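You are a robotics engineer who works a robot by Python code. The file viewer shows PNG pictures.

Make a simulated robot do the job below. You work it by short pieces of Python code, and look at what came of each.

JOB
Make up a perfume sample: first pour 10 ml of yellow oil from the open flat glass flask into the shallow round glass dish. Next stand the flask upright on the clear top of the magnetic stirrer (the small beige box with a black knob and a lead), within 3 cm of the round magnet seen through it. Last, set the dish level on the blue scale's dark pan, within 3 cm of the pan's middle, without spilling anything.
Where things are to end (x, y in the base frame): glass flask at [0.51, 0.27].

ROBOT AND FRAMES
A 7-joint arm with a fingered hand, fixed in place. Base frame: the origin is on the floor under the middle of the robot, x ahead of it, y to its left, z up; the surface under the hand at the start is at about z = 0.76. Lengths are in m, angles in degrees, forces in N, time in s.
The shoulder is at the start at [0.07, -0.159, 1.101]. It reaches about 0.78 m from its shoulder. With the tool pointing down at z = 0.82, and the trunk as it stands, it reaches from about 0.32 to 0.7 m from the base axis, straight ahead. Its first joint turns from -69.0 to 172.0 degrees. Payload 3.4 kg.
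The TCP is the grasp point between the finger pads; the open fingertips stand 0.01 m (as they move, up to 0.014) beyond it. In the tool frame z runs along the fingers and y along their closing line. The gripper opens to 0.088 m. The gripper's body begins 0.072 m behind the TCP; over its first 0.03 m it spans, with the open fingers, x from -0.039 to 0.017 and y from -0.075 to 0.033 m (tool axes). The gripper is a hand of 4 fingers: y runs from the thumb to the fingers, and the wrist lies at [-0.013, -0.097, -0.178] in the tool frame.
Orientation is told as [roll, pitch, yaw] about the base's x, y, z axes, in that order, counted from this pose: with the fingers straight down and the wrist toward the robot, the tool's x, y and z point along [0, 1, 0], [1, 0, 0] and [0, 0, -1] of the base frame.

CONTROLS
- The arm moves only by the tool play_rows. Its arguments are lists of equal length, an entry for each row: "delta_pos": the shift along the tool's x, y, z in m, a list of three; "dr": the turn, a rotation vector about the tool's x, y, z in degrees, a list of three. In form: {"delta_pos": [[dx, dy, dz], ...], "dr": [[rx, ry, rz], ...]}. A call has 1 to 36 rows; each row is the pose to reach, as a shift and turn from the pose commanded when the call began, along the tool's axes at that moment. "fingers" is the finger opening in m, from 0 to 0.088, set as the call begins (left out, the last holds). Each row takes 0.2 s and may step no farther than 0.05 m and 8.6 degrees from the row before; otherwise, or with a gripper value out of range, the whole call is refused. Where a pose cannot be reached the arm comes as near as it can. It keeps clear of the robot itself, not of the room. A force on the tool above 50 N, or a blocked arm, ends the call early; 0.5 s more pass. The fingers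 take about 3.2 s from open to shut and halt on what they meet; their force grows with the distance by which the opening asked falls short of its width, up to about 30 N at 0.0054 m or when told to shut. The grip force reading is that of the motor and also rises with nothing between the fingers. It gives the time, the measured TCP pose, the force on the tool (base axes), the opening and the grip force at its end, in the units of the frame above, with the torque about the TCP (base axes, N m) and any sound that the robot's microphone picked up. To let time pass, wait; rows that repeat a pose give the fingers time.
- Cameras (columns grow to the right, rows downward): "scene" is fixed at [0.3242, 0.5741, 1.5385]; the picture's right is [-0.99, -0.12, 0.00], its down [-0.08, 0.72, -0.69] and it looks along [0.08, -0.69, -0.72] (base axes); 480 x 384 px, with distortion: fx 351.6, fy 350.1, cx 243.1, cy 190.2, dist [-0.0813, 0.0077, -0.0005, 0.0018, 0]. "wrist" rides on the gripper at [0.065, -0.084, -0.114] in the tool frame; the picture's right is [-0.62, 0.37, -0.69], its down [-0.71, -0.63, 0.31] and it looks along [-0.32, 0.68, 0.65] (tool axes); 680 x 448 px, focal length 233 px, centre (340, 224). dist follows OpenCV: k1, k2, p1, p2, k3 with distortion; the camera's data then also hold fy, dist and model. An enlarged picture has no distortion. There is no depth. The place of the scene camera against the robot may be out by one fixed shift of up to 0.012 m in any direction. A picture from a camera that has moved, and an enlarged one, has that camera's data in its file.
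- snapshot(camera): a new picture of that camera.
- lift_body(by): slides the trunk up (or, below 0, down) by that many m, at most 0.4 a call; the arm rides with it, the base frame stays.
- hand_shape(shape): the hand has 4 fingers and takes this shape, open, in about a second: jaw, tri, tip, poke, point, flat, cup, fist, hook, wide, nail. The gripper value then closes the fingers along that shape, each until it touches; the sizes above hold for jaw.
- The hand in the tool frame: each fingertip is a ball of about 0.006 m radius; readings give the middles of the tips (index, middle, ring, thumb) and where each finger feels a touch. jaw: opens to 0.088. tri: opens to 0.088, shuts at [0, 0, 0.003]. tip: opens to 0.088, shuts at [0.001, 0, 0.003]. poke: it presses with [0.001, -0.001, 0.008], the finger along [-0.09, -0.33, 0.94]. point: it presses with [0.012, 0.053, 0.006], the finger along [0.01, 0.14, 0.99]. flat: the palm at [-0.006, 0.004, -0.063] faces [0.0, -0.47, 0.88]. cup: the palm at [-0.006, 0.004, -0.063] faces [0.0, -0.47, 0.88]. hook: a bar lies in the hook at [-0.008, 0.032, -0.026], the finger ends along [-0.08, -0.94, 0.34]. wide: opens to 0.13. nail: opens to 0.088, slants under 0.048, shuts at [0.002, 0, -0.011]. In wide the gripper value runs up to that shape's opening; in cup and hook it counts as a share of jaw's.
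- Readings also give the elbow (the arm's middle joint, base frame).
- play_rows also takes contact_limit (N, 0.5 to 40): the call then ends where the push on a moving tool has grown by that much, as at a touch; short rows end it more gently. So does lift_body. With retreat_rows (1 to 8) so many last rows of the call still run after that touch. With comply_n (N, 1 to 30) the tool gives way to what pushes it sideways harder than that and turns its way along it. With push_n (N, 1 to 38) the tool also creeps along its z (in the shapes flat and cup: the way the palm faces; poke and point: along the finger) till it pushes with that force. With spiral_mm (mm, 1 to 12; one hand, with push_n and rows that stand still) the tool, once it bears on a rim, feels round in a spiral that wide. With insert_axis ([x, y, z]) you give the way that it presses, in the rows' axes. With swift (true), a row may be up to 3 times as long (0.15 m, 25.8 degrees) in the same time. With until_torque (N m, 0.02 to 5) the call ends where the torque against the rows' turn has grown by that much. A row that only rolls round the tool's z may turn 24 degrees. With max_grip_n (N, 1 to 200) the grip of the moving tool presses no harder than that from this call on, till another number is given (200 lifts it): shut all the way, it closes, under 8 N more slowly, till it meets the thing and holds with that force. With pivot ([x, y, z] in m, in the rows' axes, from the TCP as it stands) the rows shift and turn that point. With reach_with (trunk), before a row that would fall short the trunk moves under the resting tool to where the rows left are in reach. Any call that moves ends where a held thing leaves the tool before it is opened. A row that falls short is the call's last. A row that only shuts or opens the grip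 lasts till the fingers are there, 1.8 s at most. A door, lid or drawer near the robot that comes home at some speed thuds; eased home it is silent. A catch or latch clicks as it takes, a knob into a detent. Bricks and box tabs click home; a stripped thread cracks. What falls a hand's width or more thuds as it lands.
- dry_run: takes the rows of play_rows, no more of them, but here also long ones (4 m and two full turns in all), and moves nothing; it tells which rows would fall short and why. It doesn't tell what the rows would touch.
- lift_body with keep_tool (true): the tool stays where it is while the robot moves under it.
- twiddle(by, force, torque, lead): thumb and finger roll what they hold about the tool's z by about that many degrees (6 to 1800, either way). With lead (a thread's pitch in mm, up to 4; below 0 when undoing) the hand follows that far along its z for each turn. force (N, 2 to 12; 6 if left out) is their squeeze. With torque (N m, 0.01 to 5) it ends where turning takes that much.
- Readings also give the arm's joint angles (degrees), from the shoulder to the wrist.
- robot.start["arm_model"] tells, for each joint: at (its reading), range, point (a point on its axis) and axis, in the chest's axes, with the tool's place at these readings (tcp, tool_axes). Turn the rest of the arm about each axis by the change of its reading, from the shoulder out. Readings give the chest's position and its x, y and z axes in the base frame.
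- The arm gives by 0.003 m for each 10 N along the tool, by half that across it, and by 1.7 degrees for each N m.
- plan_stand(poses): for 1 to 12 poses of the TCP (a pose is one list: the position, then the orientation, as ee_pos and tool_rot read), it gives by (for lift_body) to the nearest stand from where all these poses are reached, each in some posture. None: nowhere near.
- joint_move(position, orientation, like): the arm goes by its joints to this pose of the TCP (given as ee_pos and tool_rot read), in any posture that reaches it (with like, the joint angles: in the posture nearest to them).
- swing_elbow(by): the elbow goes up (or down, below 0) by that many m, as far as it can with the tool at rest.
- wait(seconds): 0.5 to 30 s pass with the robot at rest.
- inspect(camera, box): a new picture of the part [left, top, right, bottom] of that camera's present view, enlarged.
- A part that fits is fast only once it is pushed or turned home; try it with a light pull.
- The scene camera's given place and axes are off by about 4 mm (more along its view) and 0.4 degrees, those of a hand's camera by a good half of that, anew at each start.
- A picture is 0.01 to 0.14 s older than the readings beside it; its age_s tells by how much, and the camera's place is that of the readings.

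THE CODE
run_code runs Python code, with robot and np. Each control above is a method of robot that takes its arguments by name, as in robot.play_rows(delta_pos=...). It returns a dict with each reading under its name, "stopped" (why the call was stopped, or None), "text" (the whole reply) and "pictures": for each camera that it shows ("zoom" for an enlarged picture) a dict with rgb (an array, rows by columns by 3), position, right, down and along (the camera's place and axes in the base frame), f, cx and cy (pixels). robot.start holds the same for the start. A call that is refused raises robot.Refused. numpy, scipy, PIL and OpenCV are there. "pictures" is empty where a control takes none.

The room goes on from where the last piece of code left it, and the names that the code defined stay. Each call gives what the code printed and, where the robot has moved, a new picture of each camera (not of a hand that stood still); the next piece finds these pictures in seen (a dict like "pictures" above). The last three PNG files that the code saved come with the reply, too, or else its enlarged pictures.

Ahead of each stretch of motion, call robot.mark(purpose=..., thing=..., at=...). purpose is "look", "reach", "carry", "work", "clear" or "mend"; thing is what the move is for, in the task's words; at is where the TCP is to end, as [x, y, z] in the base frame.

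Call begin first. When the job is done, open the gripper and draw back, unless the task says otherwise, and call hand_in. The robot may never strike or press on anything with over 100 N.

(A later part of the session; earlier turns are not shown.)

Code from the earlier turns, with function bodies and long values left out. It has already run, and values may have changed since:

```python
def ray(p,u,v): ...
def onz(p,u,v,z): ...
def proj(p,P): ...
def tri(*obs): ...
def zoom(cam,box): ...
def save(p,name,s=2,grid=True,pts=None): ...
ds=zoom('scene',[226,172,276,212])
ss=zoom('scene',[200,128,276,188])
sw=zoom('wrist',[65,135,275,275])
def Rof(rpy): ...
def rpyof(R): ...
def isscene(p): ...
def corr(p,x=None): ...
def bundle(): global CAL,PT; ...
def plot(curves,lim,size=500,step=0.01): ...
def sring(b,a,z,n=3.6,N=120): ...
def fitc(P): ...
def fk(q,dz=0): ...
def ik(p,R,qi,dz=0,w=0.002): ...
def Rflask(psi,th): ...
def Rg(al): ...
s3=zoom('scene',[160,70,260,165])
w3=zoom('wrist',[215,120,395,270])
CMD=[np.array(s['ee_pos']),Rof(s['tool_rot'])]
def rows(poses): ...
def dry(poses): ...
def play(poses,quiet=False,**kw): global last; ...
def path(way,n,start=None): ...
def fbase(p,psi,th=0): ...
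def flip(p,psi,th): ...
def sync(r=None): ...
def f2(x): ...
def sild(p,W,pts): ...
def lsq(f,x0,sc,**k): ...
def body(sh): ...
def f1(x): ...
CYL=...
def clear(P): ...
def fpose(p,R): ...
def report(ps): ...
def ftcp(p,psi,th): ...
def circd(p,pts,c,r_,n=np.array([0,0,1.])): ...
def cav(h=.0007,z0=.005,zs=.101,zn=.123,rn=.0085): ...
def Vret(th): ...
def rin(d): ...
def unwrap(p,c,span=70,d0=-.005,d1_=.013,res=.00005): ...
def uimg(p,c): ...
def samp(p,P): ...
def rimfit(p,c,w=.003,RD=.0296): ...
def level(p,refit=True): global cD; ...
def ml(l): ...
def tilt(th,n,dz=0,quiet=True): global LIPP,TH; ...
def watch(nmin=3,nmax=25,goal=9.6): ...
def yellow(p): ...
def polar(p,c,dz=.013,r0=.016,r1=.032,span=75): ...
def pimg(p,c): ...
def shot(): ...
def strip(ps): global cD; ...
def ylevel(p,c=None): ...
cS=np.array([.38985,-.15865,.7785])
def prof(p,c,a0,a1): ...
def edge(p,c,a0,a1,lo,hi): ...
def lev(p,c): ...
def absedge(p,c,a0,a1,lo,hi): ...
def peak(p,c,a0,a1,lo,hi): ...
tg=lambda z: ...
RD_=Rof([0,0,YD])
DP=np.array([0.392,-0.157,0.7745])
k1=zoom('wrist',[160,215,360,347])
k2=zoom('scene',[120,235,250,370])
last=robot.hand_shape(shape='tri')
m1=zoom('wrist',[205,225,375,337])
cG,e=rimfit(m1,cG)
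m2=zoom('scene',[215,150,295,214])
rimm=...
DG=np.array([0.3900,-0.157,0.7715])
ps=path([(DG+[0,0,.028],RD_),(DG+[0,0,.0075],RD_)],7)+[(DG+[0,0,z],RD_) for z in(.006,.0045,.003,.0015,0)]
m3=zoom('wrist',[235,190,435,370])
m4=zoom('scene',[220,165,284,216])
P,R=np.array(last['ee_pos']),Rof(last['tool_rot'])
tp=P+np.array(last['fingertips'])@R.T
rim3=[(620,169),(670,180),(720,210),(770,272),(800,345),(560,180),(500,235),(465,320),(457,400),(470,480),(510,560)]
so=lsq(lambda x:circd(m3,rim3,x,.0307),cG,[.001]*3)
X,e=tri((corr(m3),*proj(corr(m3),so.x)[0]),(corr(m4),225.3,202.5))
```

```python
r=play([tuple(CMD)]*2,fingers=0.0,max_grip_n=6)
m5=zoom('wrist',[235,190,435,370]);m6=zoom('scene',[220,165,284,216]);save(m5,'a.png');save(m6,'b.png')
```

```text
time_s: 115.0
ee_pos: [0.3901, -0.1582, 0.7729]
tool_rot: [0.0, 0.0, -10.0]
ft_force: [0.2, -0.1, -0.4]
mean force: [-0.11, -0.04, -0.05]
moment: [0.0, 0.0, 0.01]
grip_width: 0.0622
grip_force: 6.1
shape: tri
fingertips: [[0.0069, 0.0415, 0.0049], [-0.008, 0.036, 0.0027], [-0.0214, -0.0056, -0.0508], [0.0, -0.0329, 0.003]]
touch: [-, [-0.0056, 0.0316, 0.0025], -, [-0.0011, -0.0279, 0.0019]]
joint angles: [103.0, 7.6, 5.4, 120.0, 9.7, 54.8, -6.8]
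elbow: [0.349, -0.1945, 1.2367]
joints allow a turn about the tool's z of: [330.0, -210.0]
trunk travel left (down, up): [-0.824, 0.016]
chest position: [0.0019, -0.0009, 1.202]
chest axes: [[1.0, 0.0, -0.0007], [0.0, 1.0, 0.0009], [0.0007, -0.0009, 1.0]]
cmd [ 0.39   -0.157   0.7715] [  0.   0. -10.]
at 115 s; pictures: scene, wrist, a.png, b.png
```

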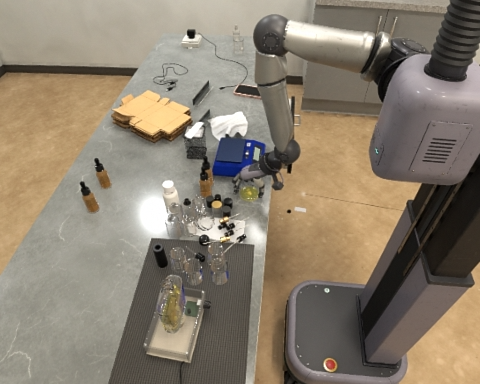

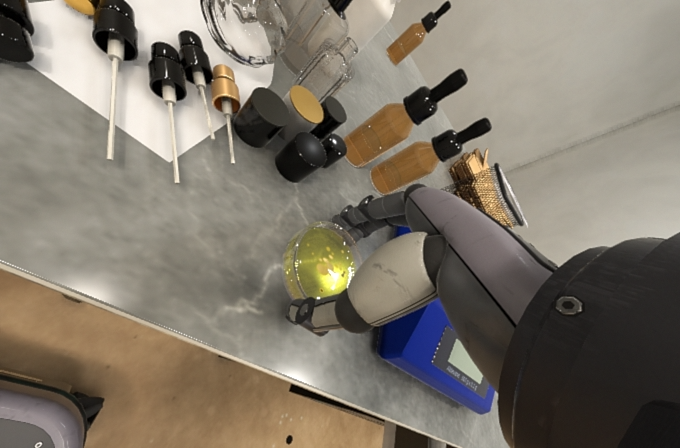

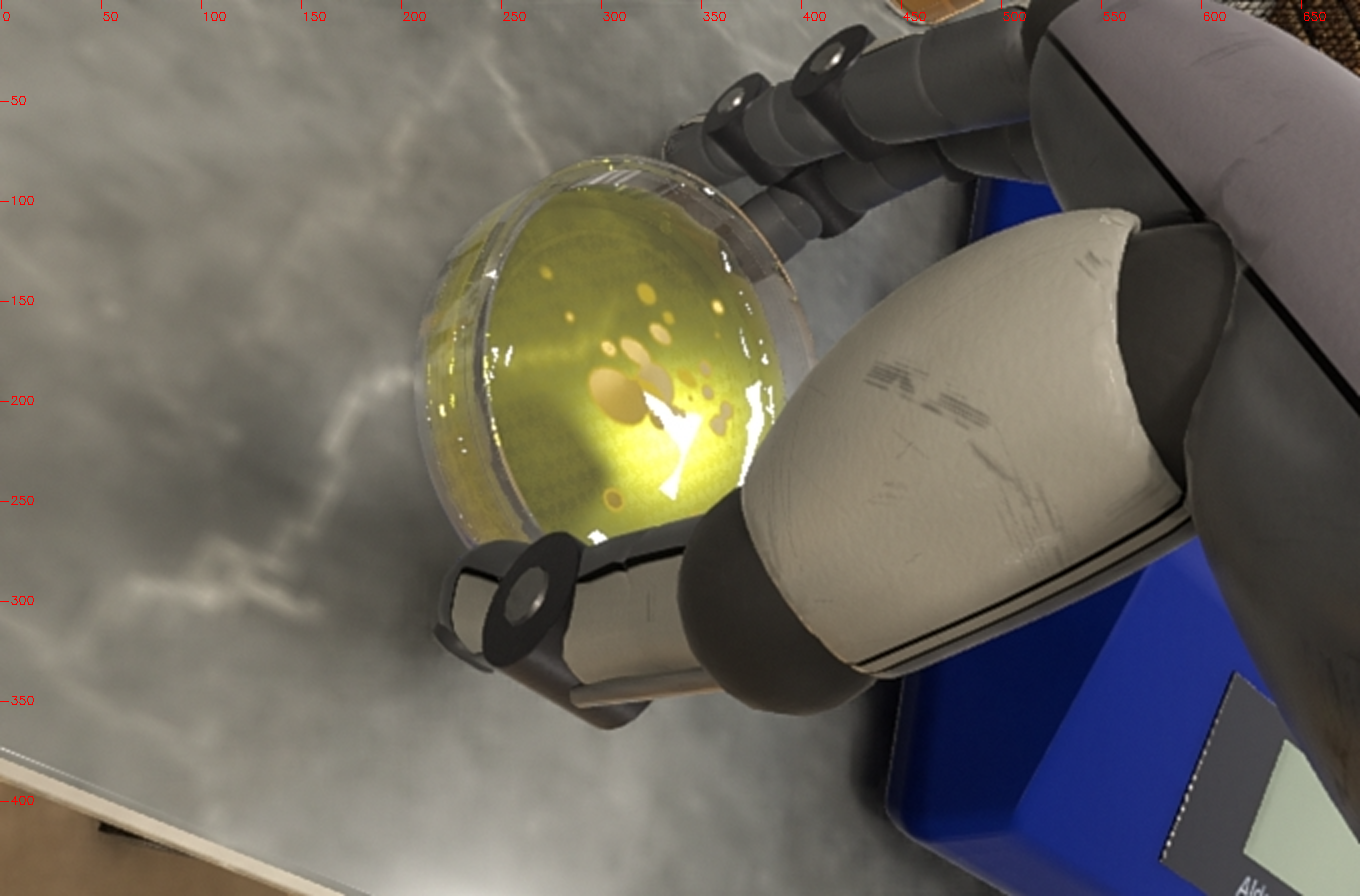

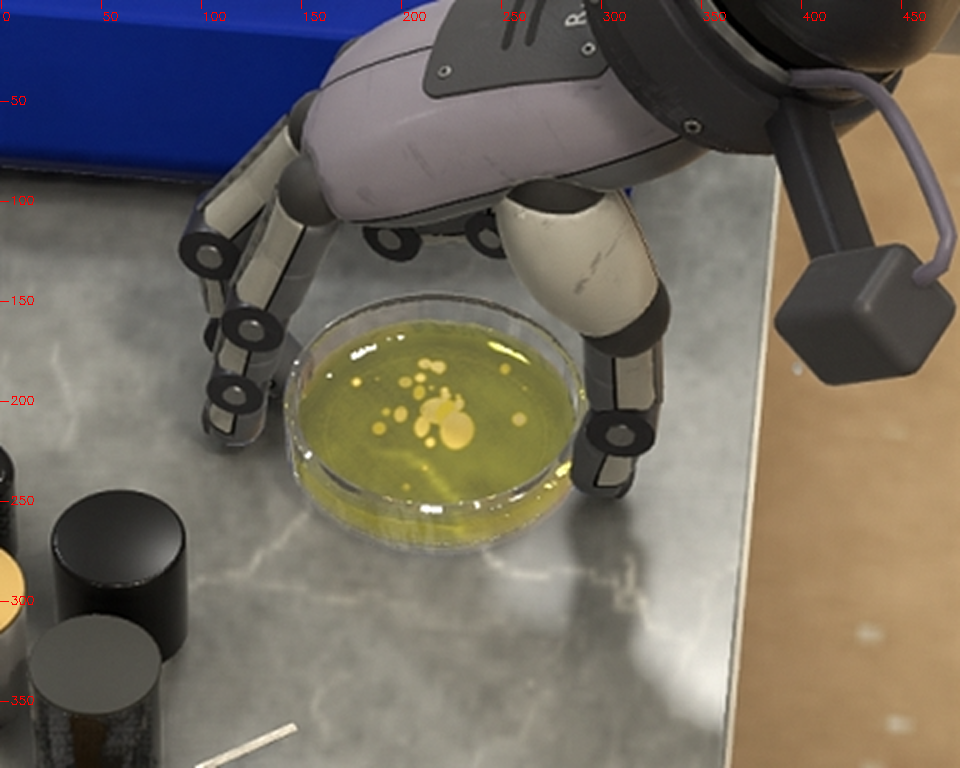

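```python
robot.mark(purpose='carry',thing='glass dish',at=[0.467,-0.31,0.822])
r=play([(CMD[0]+[0,0,z],CMD[1]) for z in(.0005,.001,.0016)],fingers=0.0)
m5=zoom('wrist',[235,190,435,370]);m6=zoom('scene',[220,165,284,216]);save(m5,'a.png');save(m6,'b.png')
```

```text
time_s: 116.2
ee_pos: [0.3897, -0.1579, 0.7729]
tool_rot: [0.0, 0.0, -10.0]
ft_force: [-0.4, -0.2, 0.1]
moment: [-0.02, -0.01, 0.0]
grip_width: 0.0626
grip_force: 6.3
shape: tri
fingertips: [[0.007, 0.0425, 0.0038], [-0.0078, 0.0359, 0.0037], [-0.0204, -0.004, -0.0542], [0.0, -0.0329, 0.003]]
touch: [-, [-0.0065, 0.0321, 0.0027], -, [-0.0015, -0.0296, 0.0021]]
joint angles: [103.0, 7.6, 5.4, 120.2, 9.7, 55.0, -6.8]
elbow: [0.349, -0.1945, 1.2367]
joints allow a turn about the tool's z of: [330.0, -210.0]
trunk travel left (down, up): [-0.824, 0.016]
chest position: [0.0019, -0.0009, 1.202]
chest axes: [[1.0, 0.0, -0.0007], [0.0, 1.0, 0.0009], [0.0007, -0.0009, 1.0]]
cmd [ 0.39   -0.157   0.7731] [  0.   0. -10.]
at 117 s; pictures: scene, wrist, a.png, b.png
```

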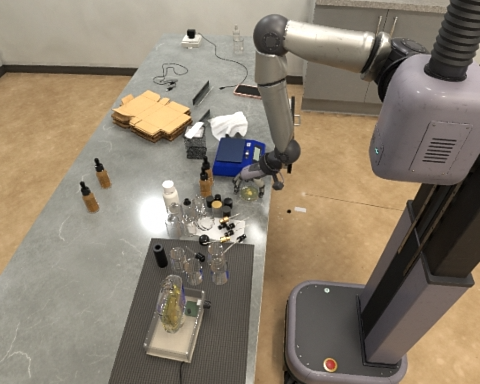

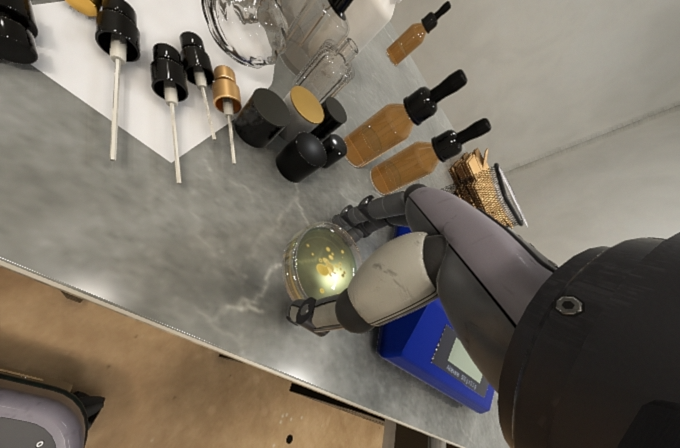

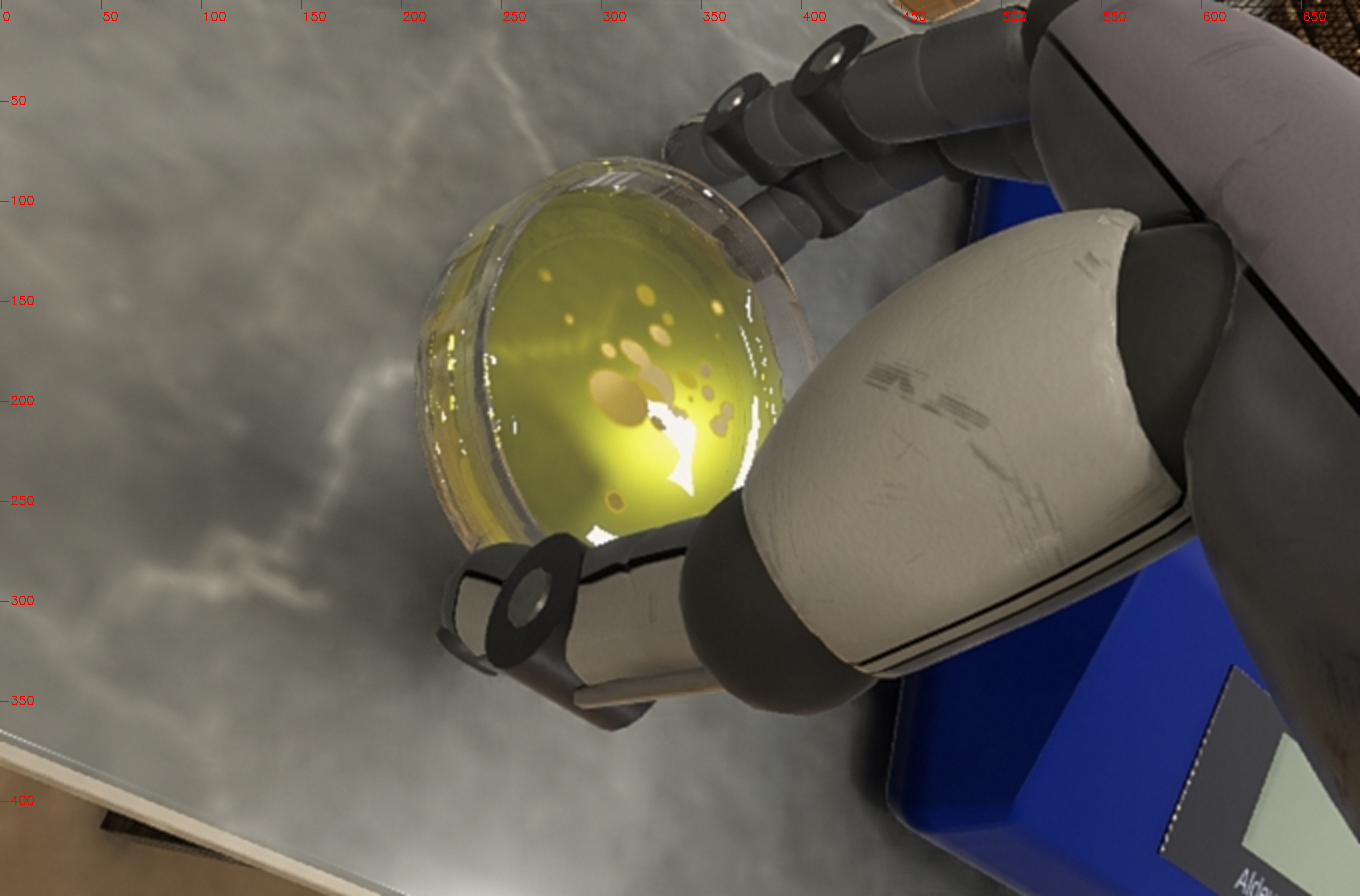

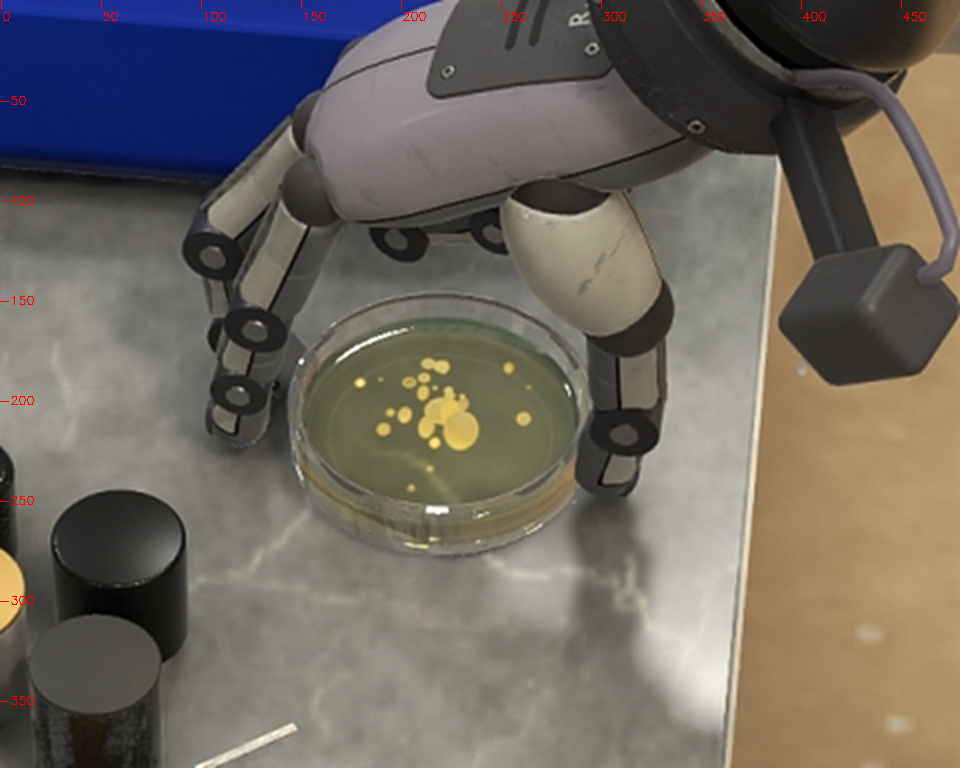

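```python
r=play([(CMD[0]+[0,0,z],CMD[1]) for z in(.0003,.0009,.0017,.0025)],fingers=0.0,max_grip_n=10)
m7=zoom('wrist',[235,190,435,370]);m8=zoom('scene',[220,165,284,216]);save(m7,'a.png');save(m8,'b.png')
```

```text
time_s: 117.9
ee_pos: [0.3919, -0.1578, 0.7748]
tool_rot: [0.0, 0.0, -10.0]
ft_force: [-0.1, 0.4, -0.5]
moment: [0.0, 0.02, 0.02]
grip_width: 0.0621
grip_force: 10.4
shape: tri
fingertips: [[0.0073, 0.0383, 0.0056], [-0.0083, 0.0363, 0.0028], [-0.0212, -0.0029, -0.0546], [-0.0001, -0.0327, 0.003]]
touch: [-, [-0.0074, 0.0318, 0.0026], -, [-0.0007, -0.0283, 0.0019]]
joint angles: [103.4, 7.5, 5.4, 120.5, 9.8, 54.8, -6.8]
elbow: [0.3478, -0.1932, 1.2371]
joints allow a turn about the tool's z of: [330.0, -210.0]
trunk travel left (down, up): [-0.824, 0.016]
chest position: [0.0019, -0.0009, 1.202]
chest axes: [[1.0, 0.0, -0.0007], [0.0, 1.0, 0.0009], [0.0007, -0.0009, 1.0]]
cmd [ 0.39   -0.157   0.7756] [  0.   0. -10.]
at 118 s; pictures: scene, wrist, a.png, b.png
```

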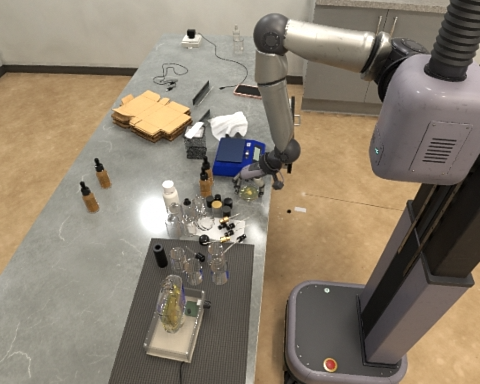

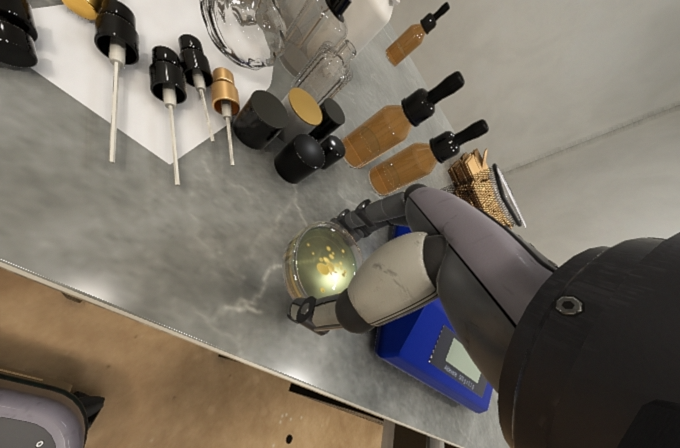

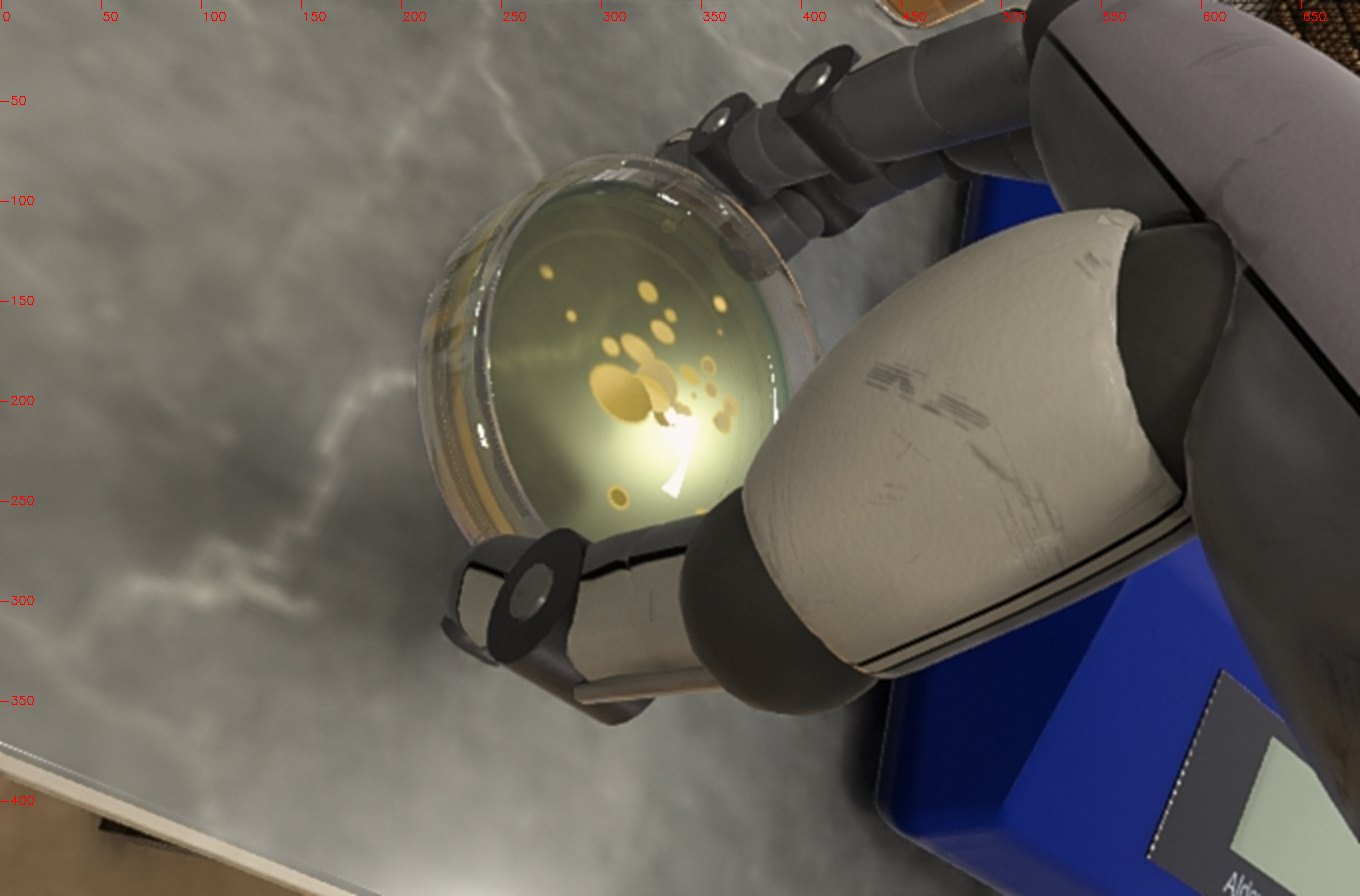

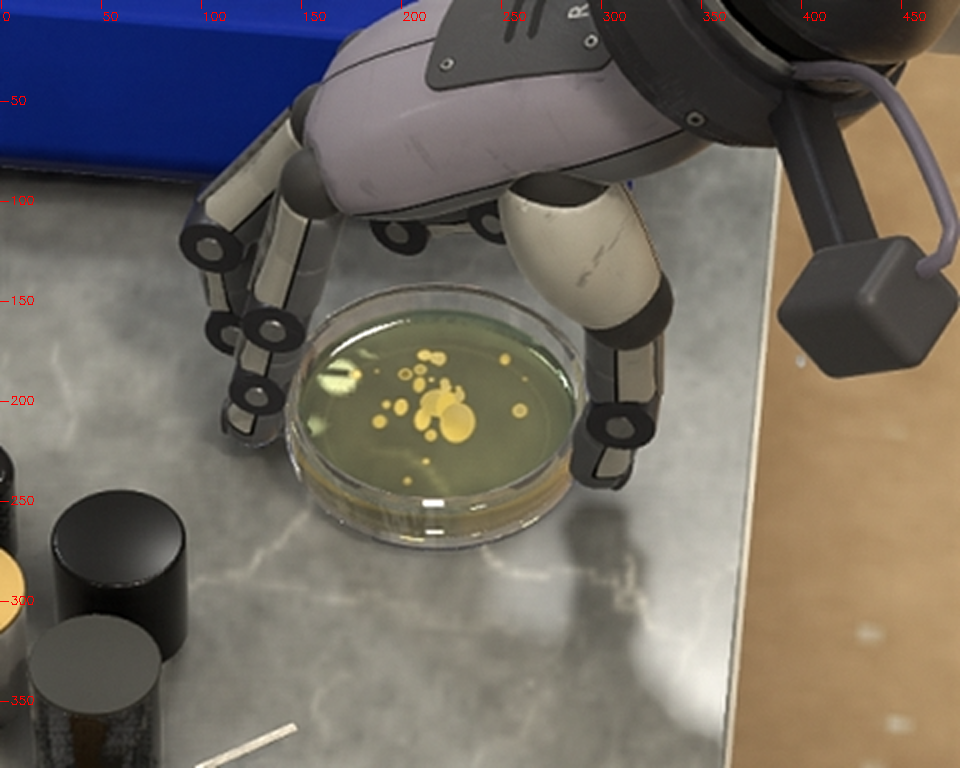

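```python
r=play(path([(CMD[0]+[0,0,.008],CMD[1])],6))
m9=zoom('wrist',[235,190,435,370]);m10=zoom('scene',[220,165,284,216]);save(m9,'a.png');save(m10,'b.png')
```

```text
max step 0.002 m 0.0 deg
time_s: 119.6
ee_pos: [0.3903, -0.1573, 0.7829]
tool_rot: [0.0, 0.0, -10.0]
ft_force: [0.5, 0.4, -0.7]
moment: [-0.02, -0.01, 0.0]
grip_width: 0.0621
grip_force: 10.4
shape: tri
fingertips: [[0.0074, 0.0381, 0.0062], [-0.0083, 0.0363, 0.0028], [-0.0212, -0.0029, -0.0546], [-0.0001, -0.0327, 0.003]]
touch: [-, [-0.0072, 0.0306, 0.0028], -, [-0.0016, -0.0278, 0.0024]]
joint angles: [105.2, 7.6, 5.3, 122.0, 10.0, 54.5, -7.0]
elbow: [0.348, -0.1924, 1.2477]
joints allow a turn about the tool's z of: [330.0, -210.0]
trunk travel left (down, up): [-0.824, 0.016]
chest position: [0.0019, -0.0009, 1.202]
chest axes: [[1.0, 0.0, -0.0007], [0.0, 1.0, 0.0009], [0.0007, -0.0009, 1.0]]
cmd [ 0.39   -0.157   0.7836] [  0.   0. -10.]
at 120 s; pictures: scene, wrist, a.png, b.png
```

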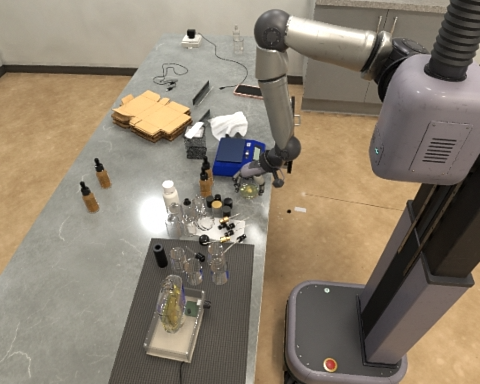

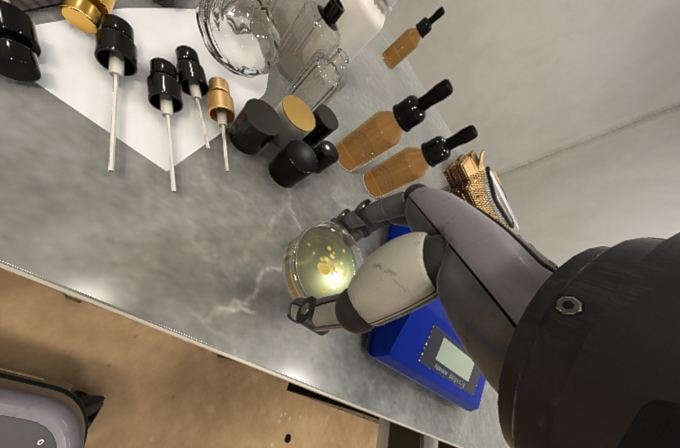

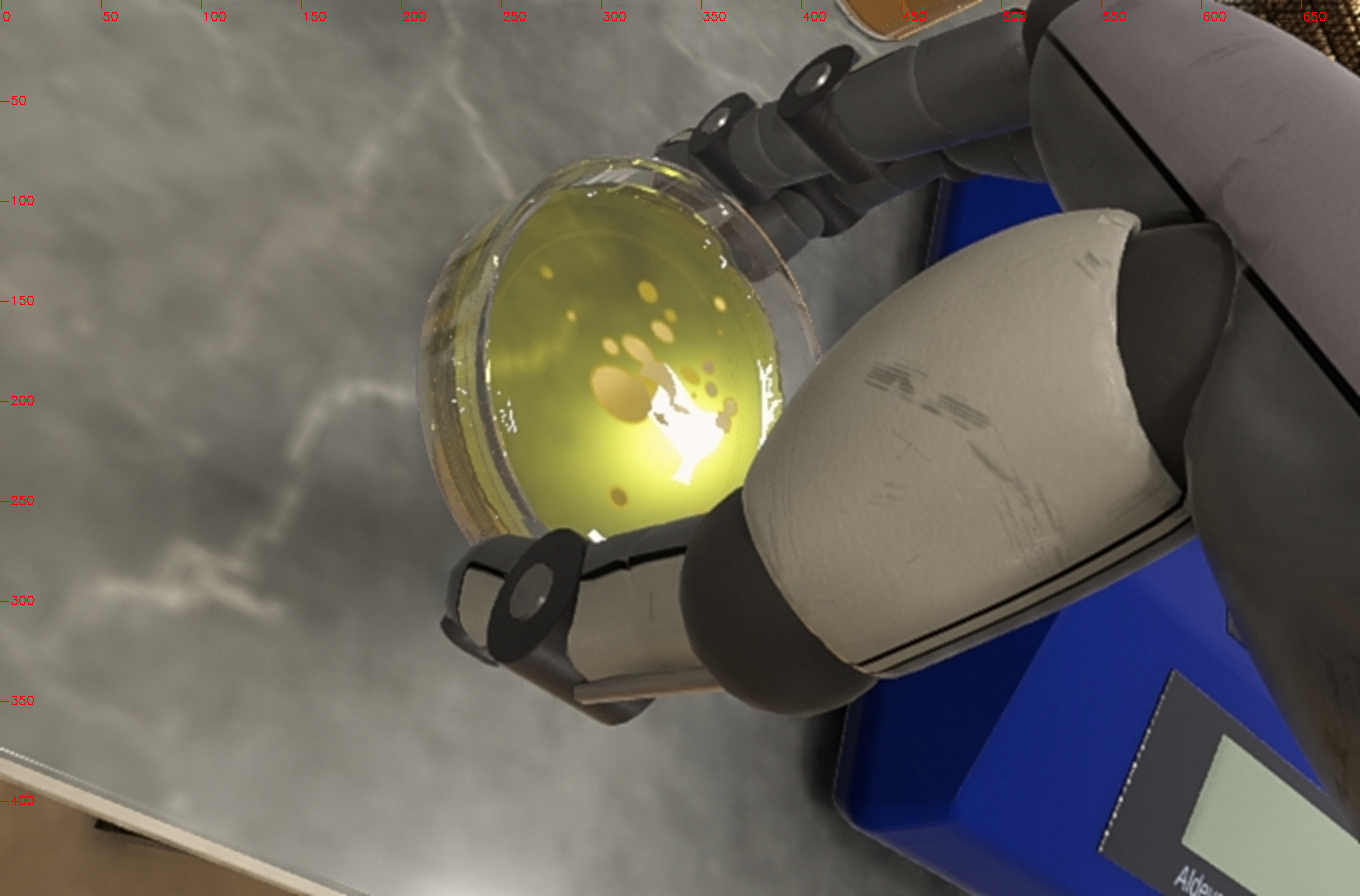

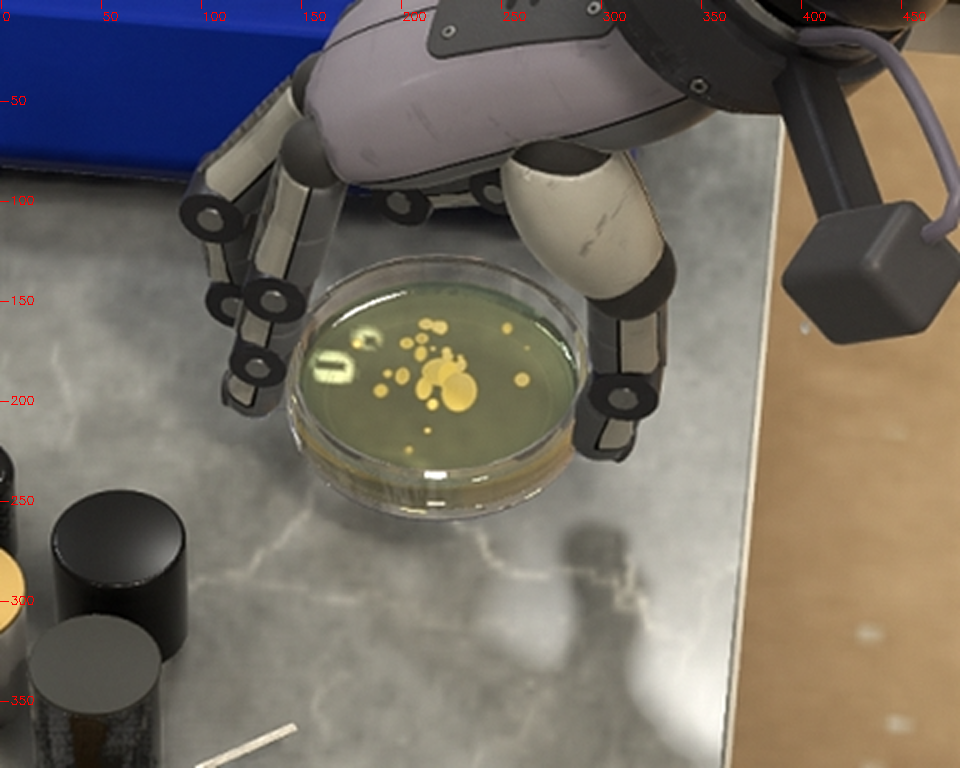

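```python
print('switch',tri((corr(ss),296.5,165),(corr(sw),328,204)),'pen rim',tri((corr(s3),212,274),(corr(w3),171,86)))
PC=np.mean([PT['pan%d'%i] for i in(1,2,3,4)],0);print(PC)
RP=Rof([0,0,-30]);TP=np.array([0.467,-0.310,0.821])
way=[(np.array([.391,-.162,.82]),RD_),(np.array([.402,-.195,.849]),Rof([0,0,-14])),(np.array([.44,-.27,.85]),Rof([0,0,-25])),(TP+[0,0,.014],RP)]
ps=path(way,30);t=dry(ps);print(t)
ring=np.vstack([sring(.031,.031,.012,2,24),[[.007,.046,.013],[-.008,.046,.01],[0,-.041,.01],[-.015,.06,-.03],[.015,.055,-.03]]])
del CYL['dish'];cl=[clear(ring@R.T+p) for p,R in ps];print(cl[4:])
if t.startswith('every') and min(c[1] for c in cl[4:-3])>0.009:
    robot.mark(purpose='carry',thing='glass dish',at=TP.tolist())
    r=play(ps)
    n1=zoom('wrist',[215,170,475,400]);n2=zoom('scene',[195,115,275,179]);save(n1,'a.png');save(n2,'b.png');n3=zoom('wrist',[235,190,435,370]);save(n3,'c.png')
```

```text
switch (array([ 0.4142, -0.295 ,  0.8125]), [0.0002, 0.0002]) pen rim (array([ 0.5587, -0.3061,  0.8583]), [0.001, 0.001])
[ 0.4672 -0.3105  0.8132]
max step 0.011 m 1.4 deg
every row is in reach
fingertips at the last pose, as now bent (base frame): [[0.504, -0.323, 0.829], [0.495, -0.335, 0.832], [0.455, -0.327, 0.89], [0.44, -0.294, 0.832]]
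[('caps', 0.021), ('caps', 0.021), ('caps', 0.023), ('caps', 0.027), ('scalem', 0.031), ('scale', 0.03), ('scale', 0.03), ('scale', 0.031), ('scale', 0.031), ('pan', 0.028), ('pan', 0.024), ('pan', 0.024), ('pan', 0.023), ('pan', 0.023), ('pan', 0.023), ('pan', 0.023), ('pan', 0.023), ('pan', 0.022), ('pan', 0.019), ('pan', 0.017), ('pan', 0.014), ('pan', 0.012), ('pan', 0.01), ('pan', 0.009), ('pan', 0.008), ('pan', 0.008)]
time_s: 126.9
ee_pos: [0.4673, -0.3105, 0.8343]
tool_rot: [-0.1, 0.2, -30.1]
ft_force: [-0.2, -0.2, -1.0]
moment: [0.0, -0.02, 0.03]
grip_width: 0.0608
grip_force: 10.3
shape: tri
fingertips: [[0.0075, 0.0381, 0.0051], [-0.0067, 0.0359, 0.0031], [-0.0212, -0.0029, -0.0546], [-0.0001, -0.0327, 0.003]]
touch: [[0.0062, 0.0321, -0.0024], [-0.006, 0.0328, 0.0022], -, [-0.0012, -0.0278, 0.0024]]
joint angles: [118.0, 19.5, -8.4, 109.3, 13.1, 30.3, -5.2]
elbow: [0.3136, -0.2578, 1.2986]
joints allow a turn about the tool's z of: [30.0, -50.0]
trunk travel left (down, up): [-0.824, 0.016]
chest position: [0.002, -0.0014, 1.202]
chest axes: [[1.0, 0.0, -0.0008], [0.0, 1.0, 0.0013], [0.0008, -0.0013, 1.0]]
cmd [ 0.467 -0.31   0.835] [  0.   0. -30.]
at 127 s; pictures: scene, wrist, a.png, b.png, c.png
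```

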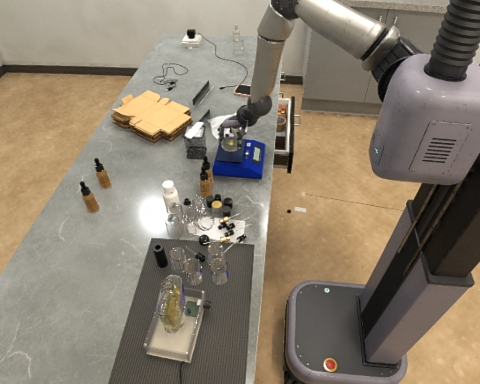

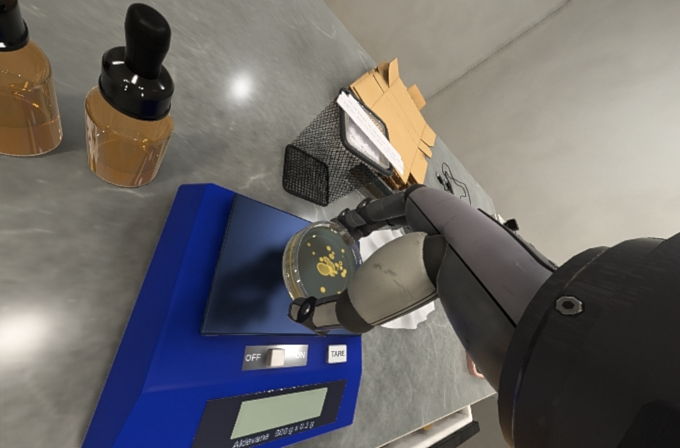

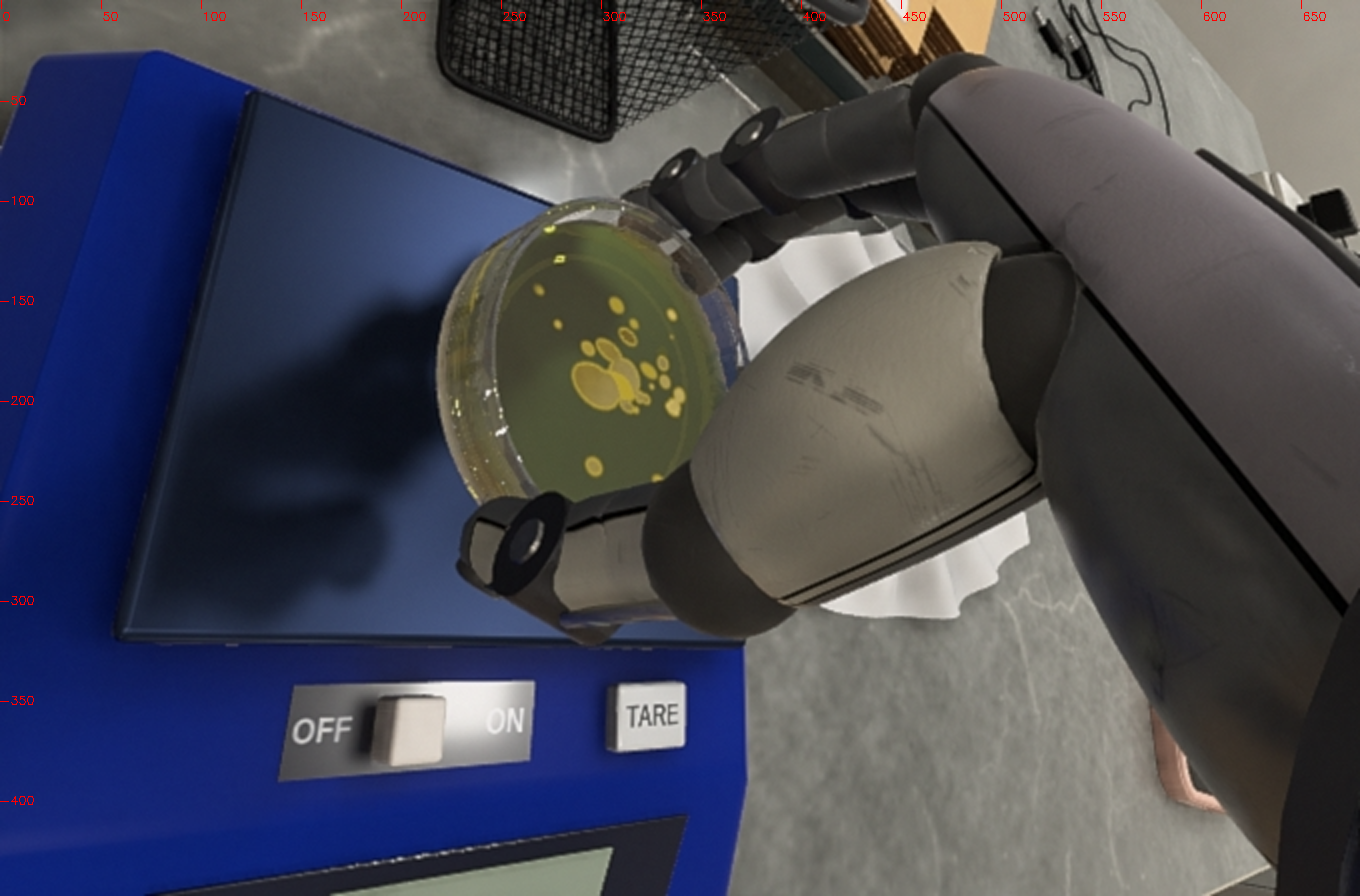

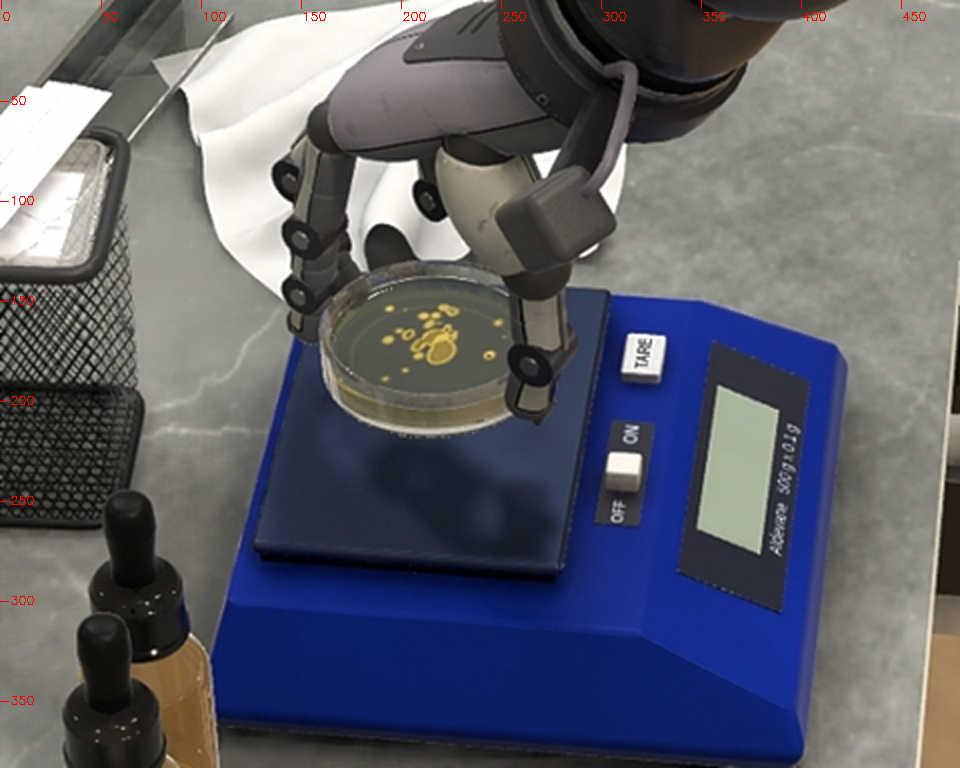

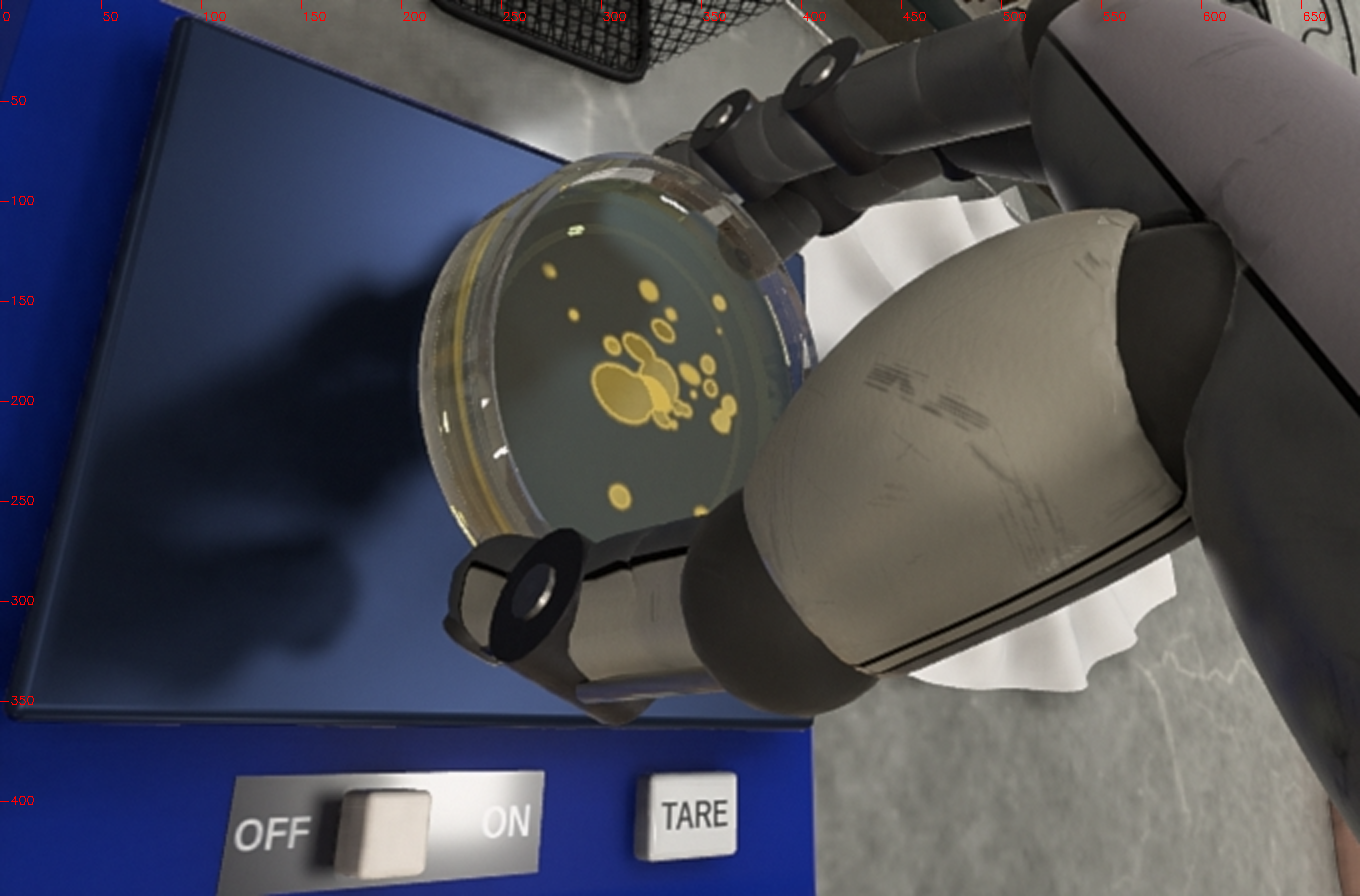

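```python
print(tri((corr(n1),124.5,46),(corr(ss),100.5,206),(corr(sw),412,42)),tri((corr(n1),59,318),(corr(ss),262,218.5),(corr(sw),268,116)))
ps=[(np.array([.467,-.310,z]),RP) for z in [.834,.832,.8295,.827,.825]+list(np.arange(.8238,.8145,-.001))]
r=play(ps,contact_limit=2.0)
n4=zoom('wrist',[235,190,435,370]);n5=zoom('scene',[200,122,264,173]);save(n4,'a.png');save(n5,'b.png')
```

```text
(array([ 0.508 , -0.2495,  0.8139]), [0.0021, 0.0011, 0.0014]) (array([ 0.4272, -0.25  ,  0.8126]), [0.0021, 0.0015, 0.001])
time_s: 130.3
ee_pos: [0.4682, -0.3109, 0.8234]
tool_rot: [-0.1, 0.1, -30.1]
ft_force: [-0.5, 0.7, 1.4]
moment: [-0.04, -0.02, -0.02]
grip_width: 0.0608
grip_force: 10.2
shape: tri
fingertips: [[0.0075, 0.0381, 0.0051], [-0.0067, 0.0359, 0.0031], [-0.0212, -0.0029, -0.0546], [-0.0001, -0.0327, 0.003]]
touch: [-, [-0.0066, 0.0326, 0.0035], -, [-0.0013, -0.028, 0.0022]]
joint angles: [115.4, 19.7, -7.5, 107.6, 12.9, 31.1, -4.9]
elbow: [0.3162, -0.2604, 1.2883]
joints allow a turn about the tool's z of: [30.0, -50.0]
trunk travel left (down, up): [-0.824, 0.016]
chest position: [0.0018, -0.0013, 1.202]
chest axes: [[1.0, 0.0, -0.0006], [0.0, 1.0, 0.0012], [0.0006, -0.0012, 1.0]]
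stopped in row 12: the force on the tool changed by as much as was asked; the commanded pose now lies on the row's line, as far along as the tool got
cmd [ 0.4682 -0.3109  0.8234] [ -0.1   0.1 -30.1]
at 131 s; pictures: scene, wrist, a.png, b.png
```

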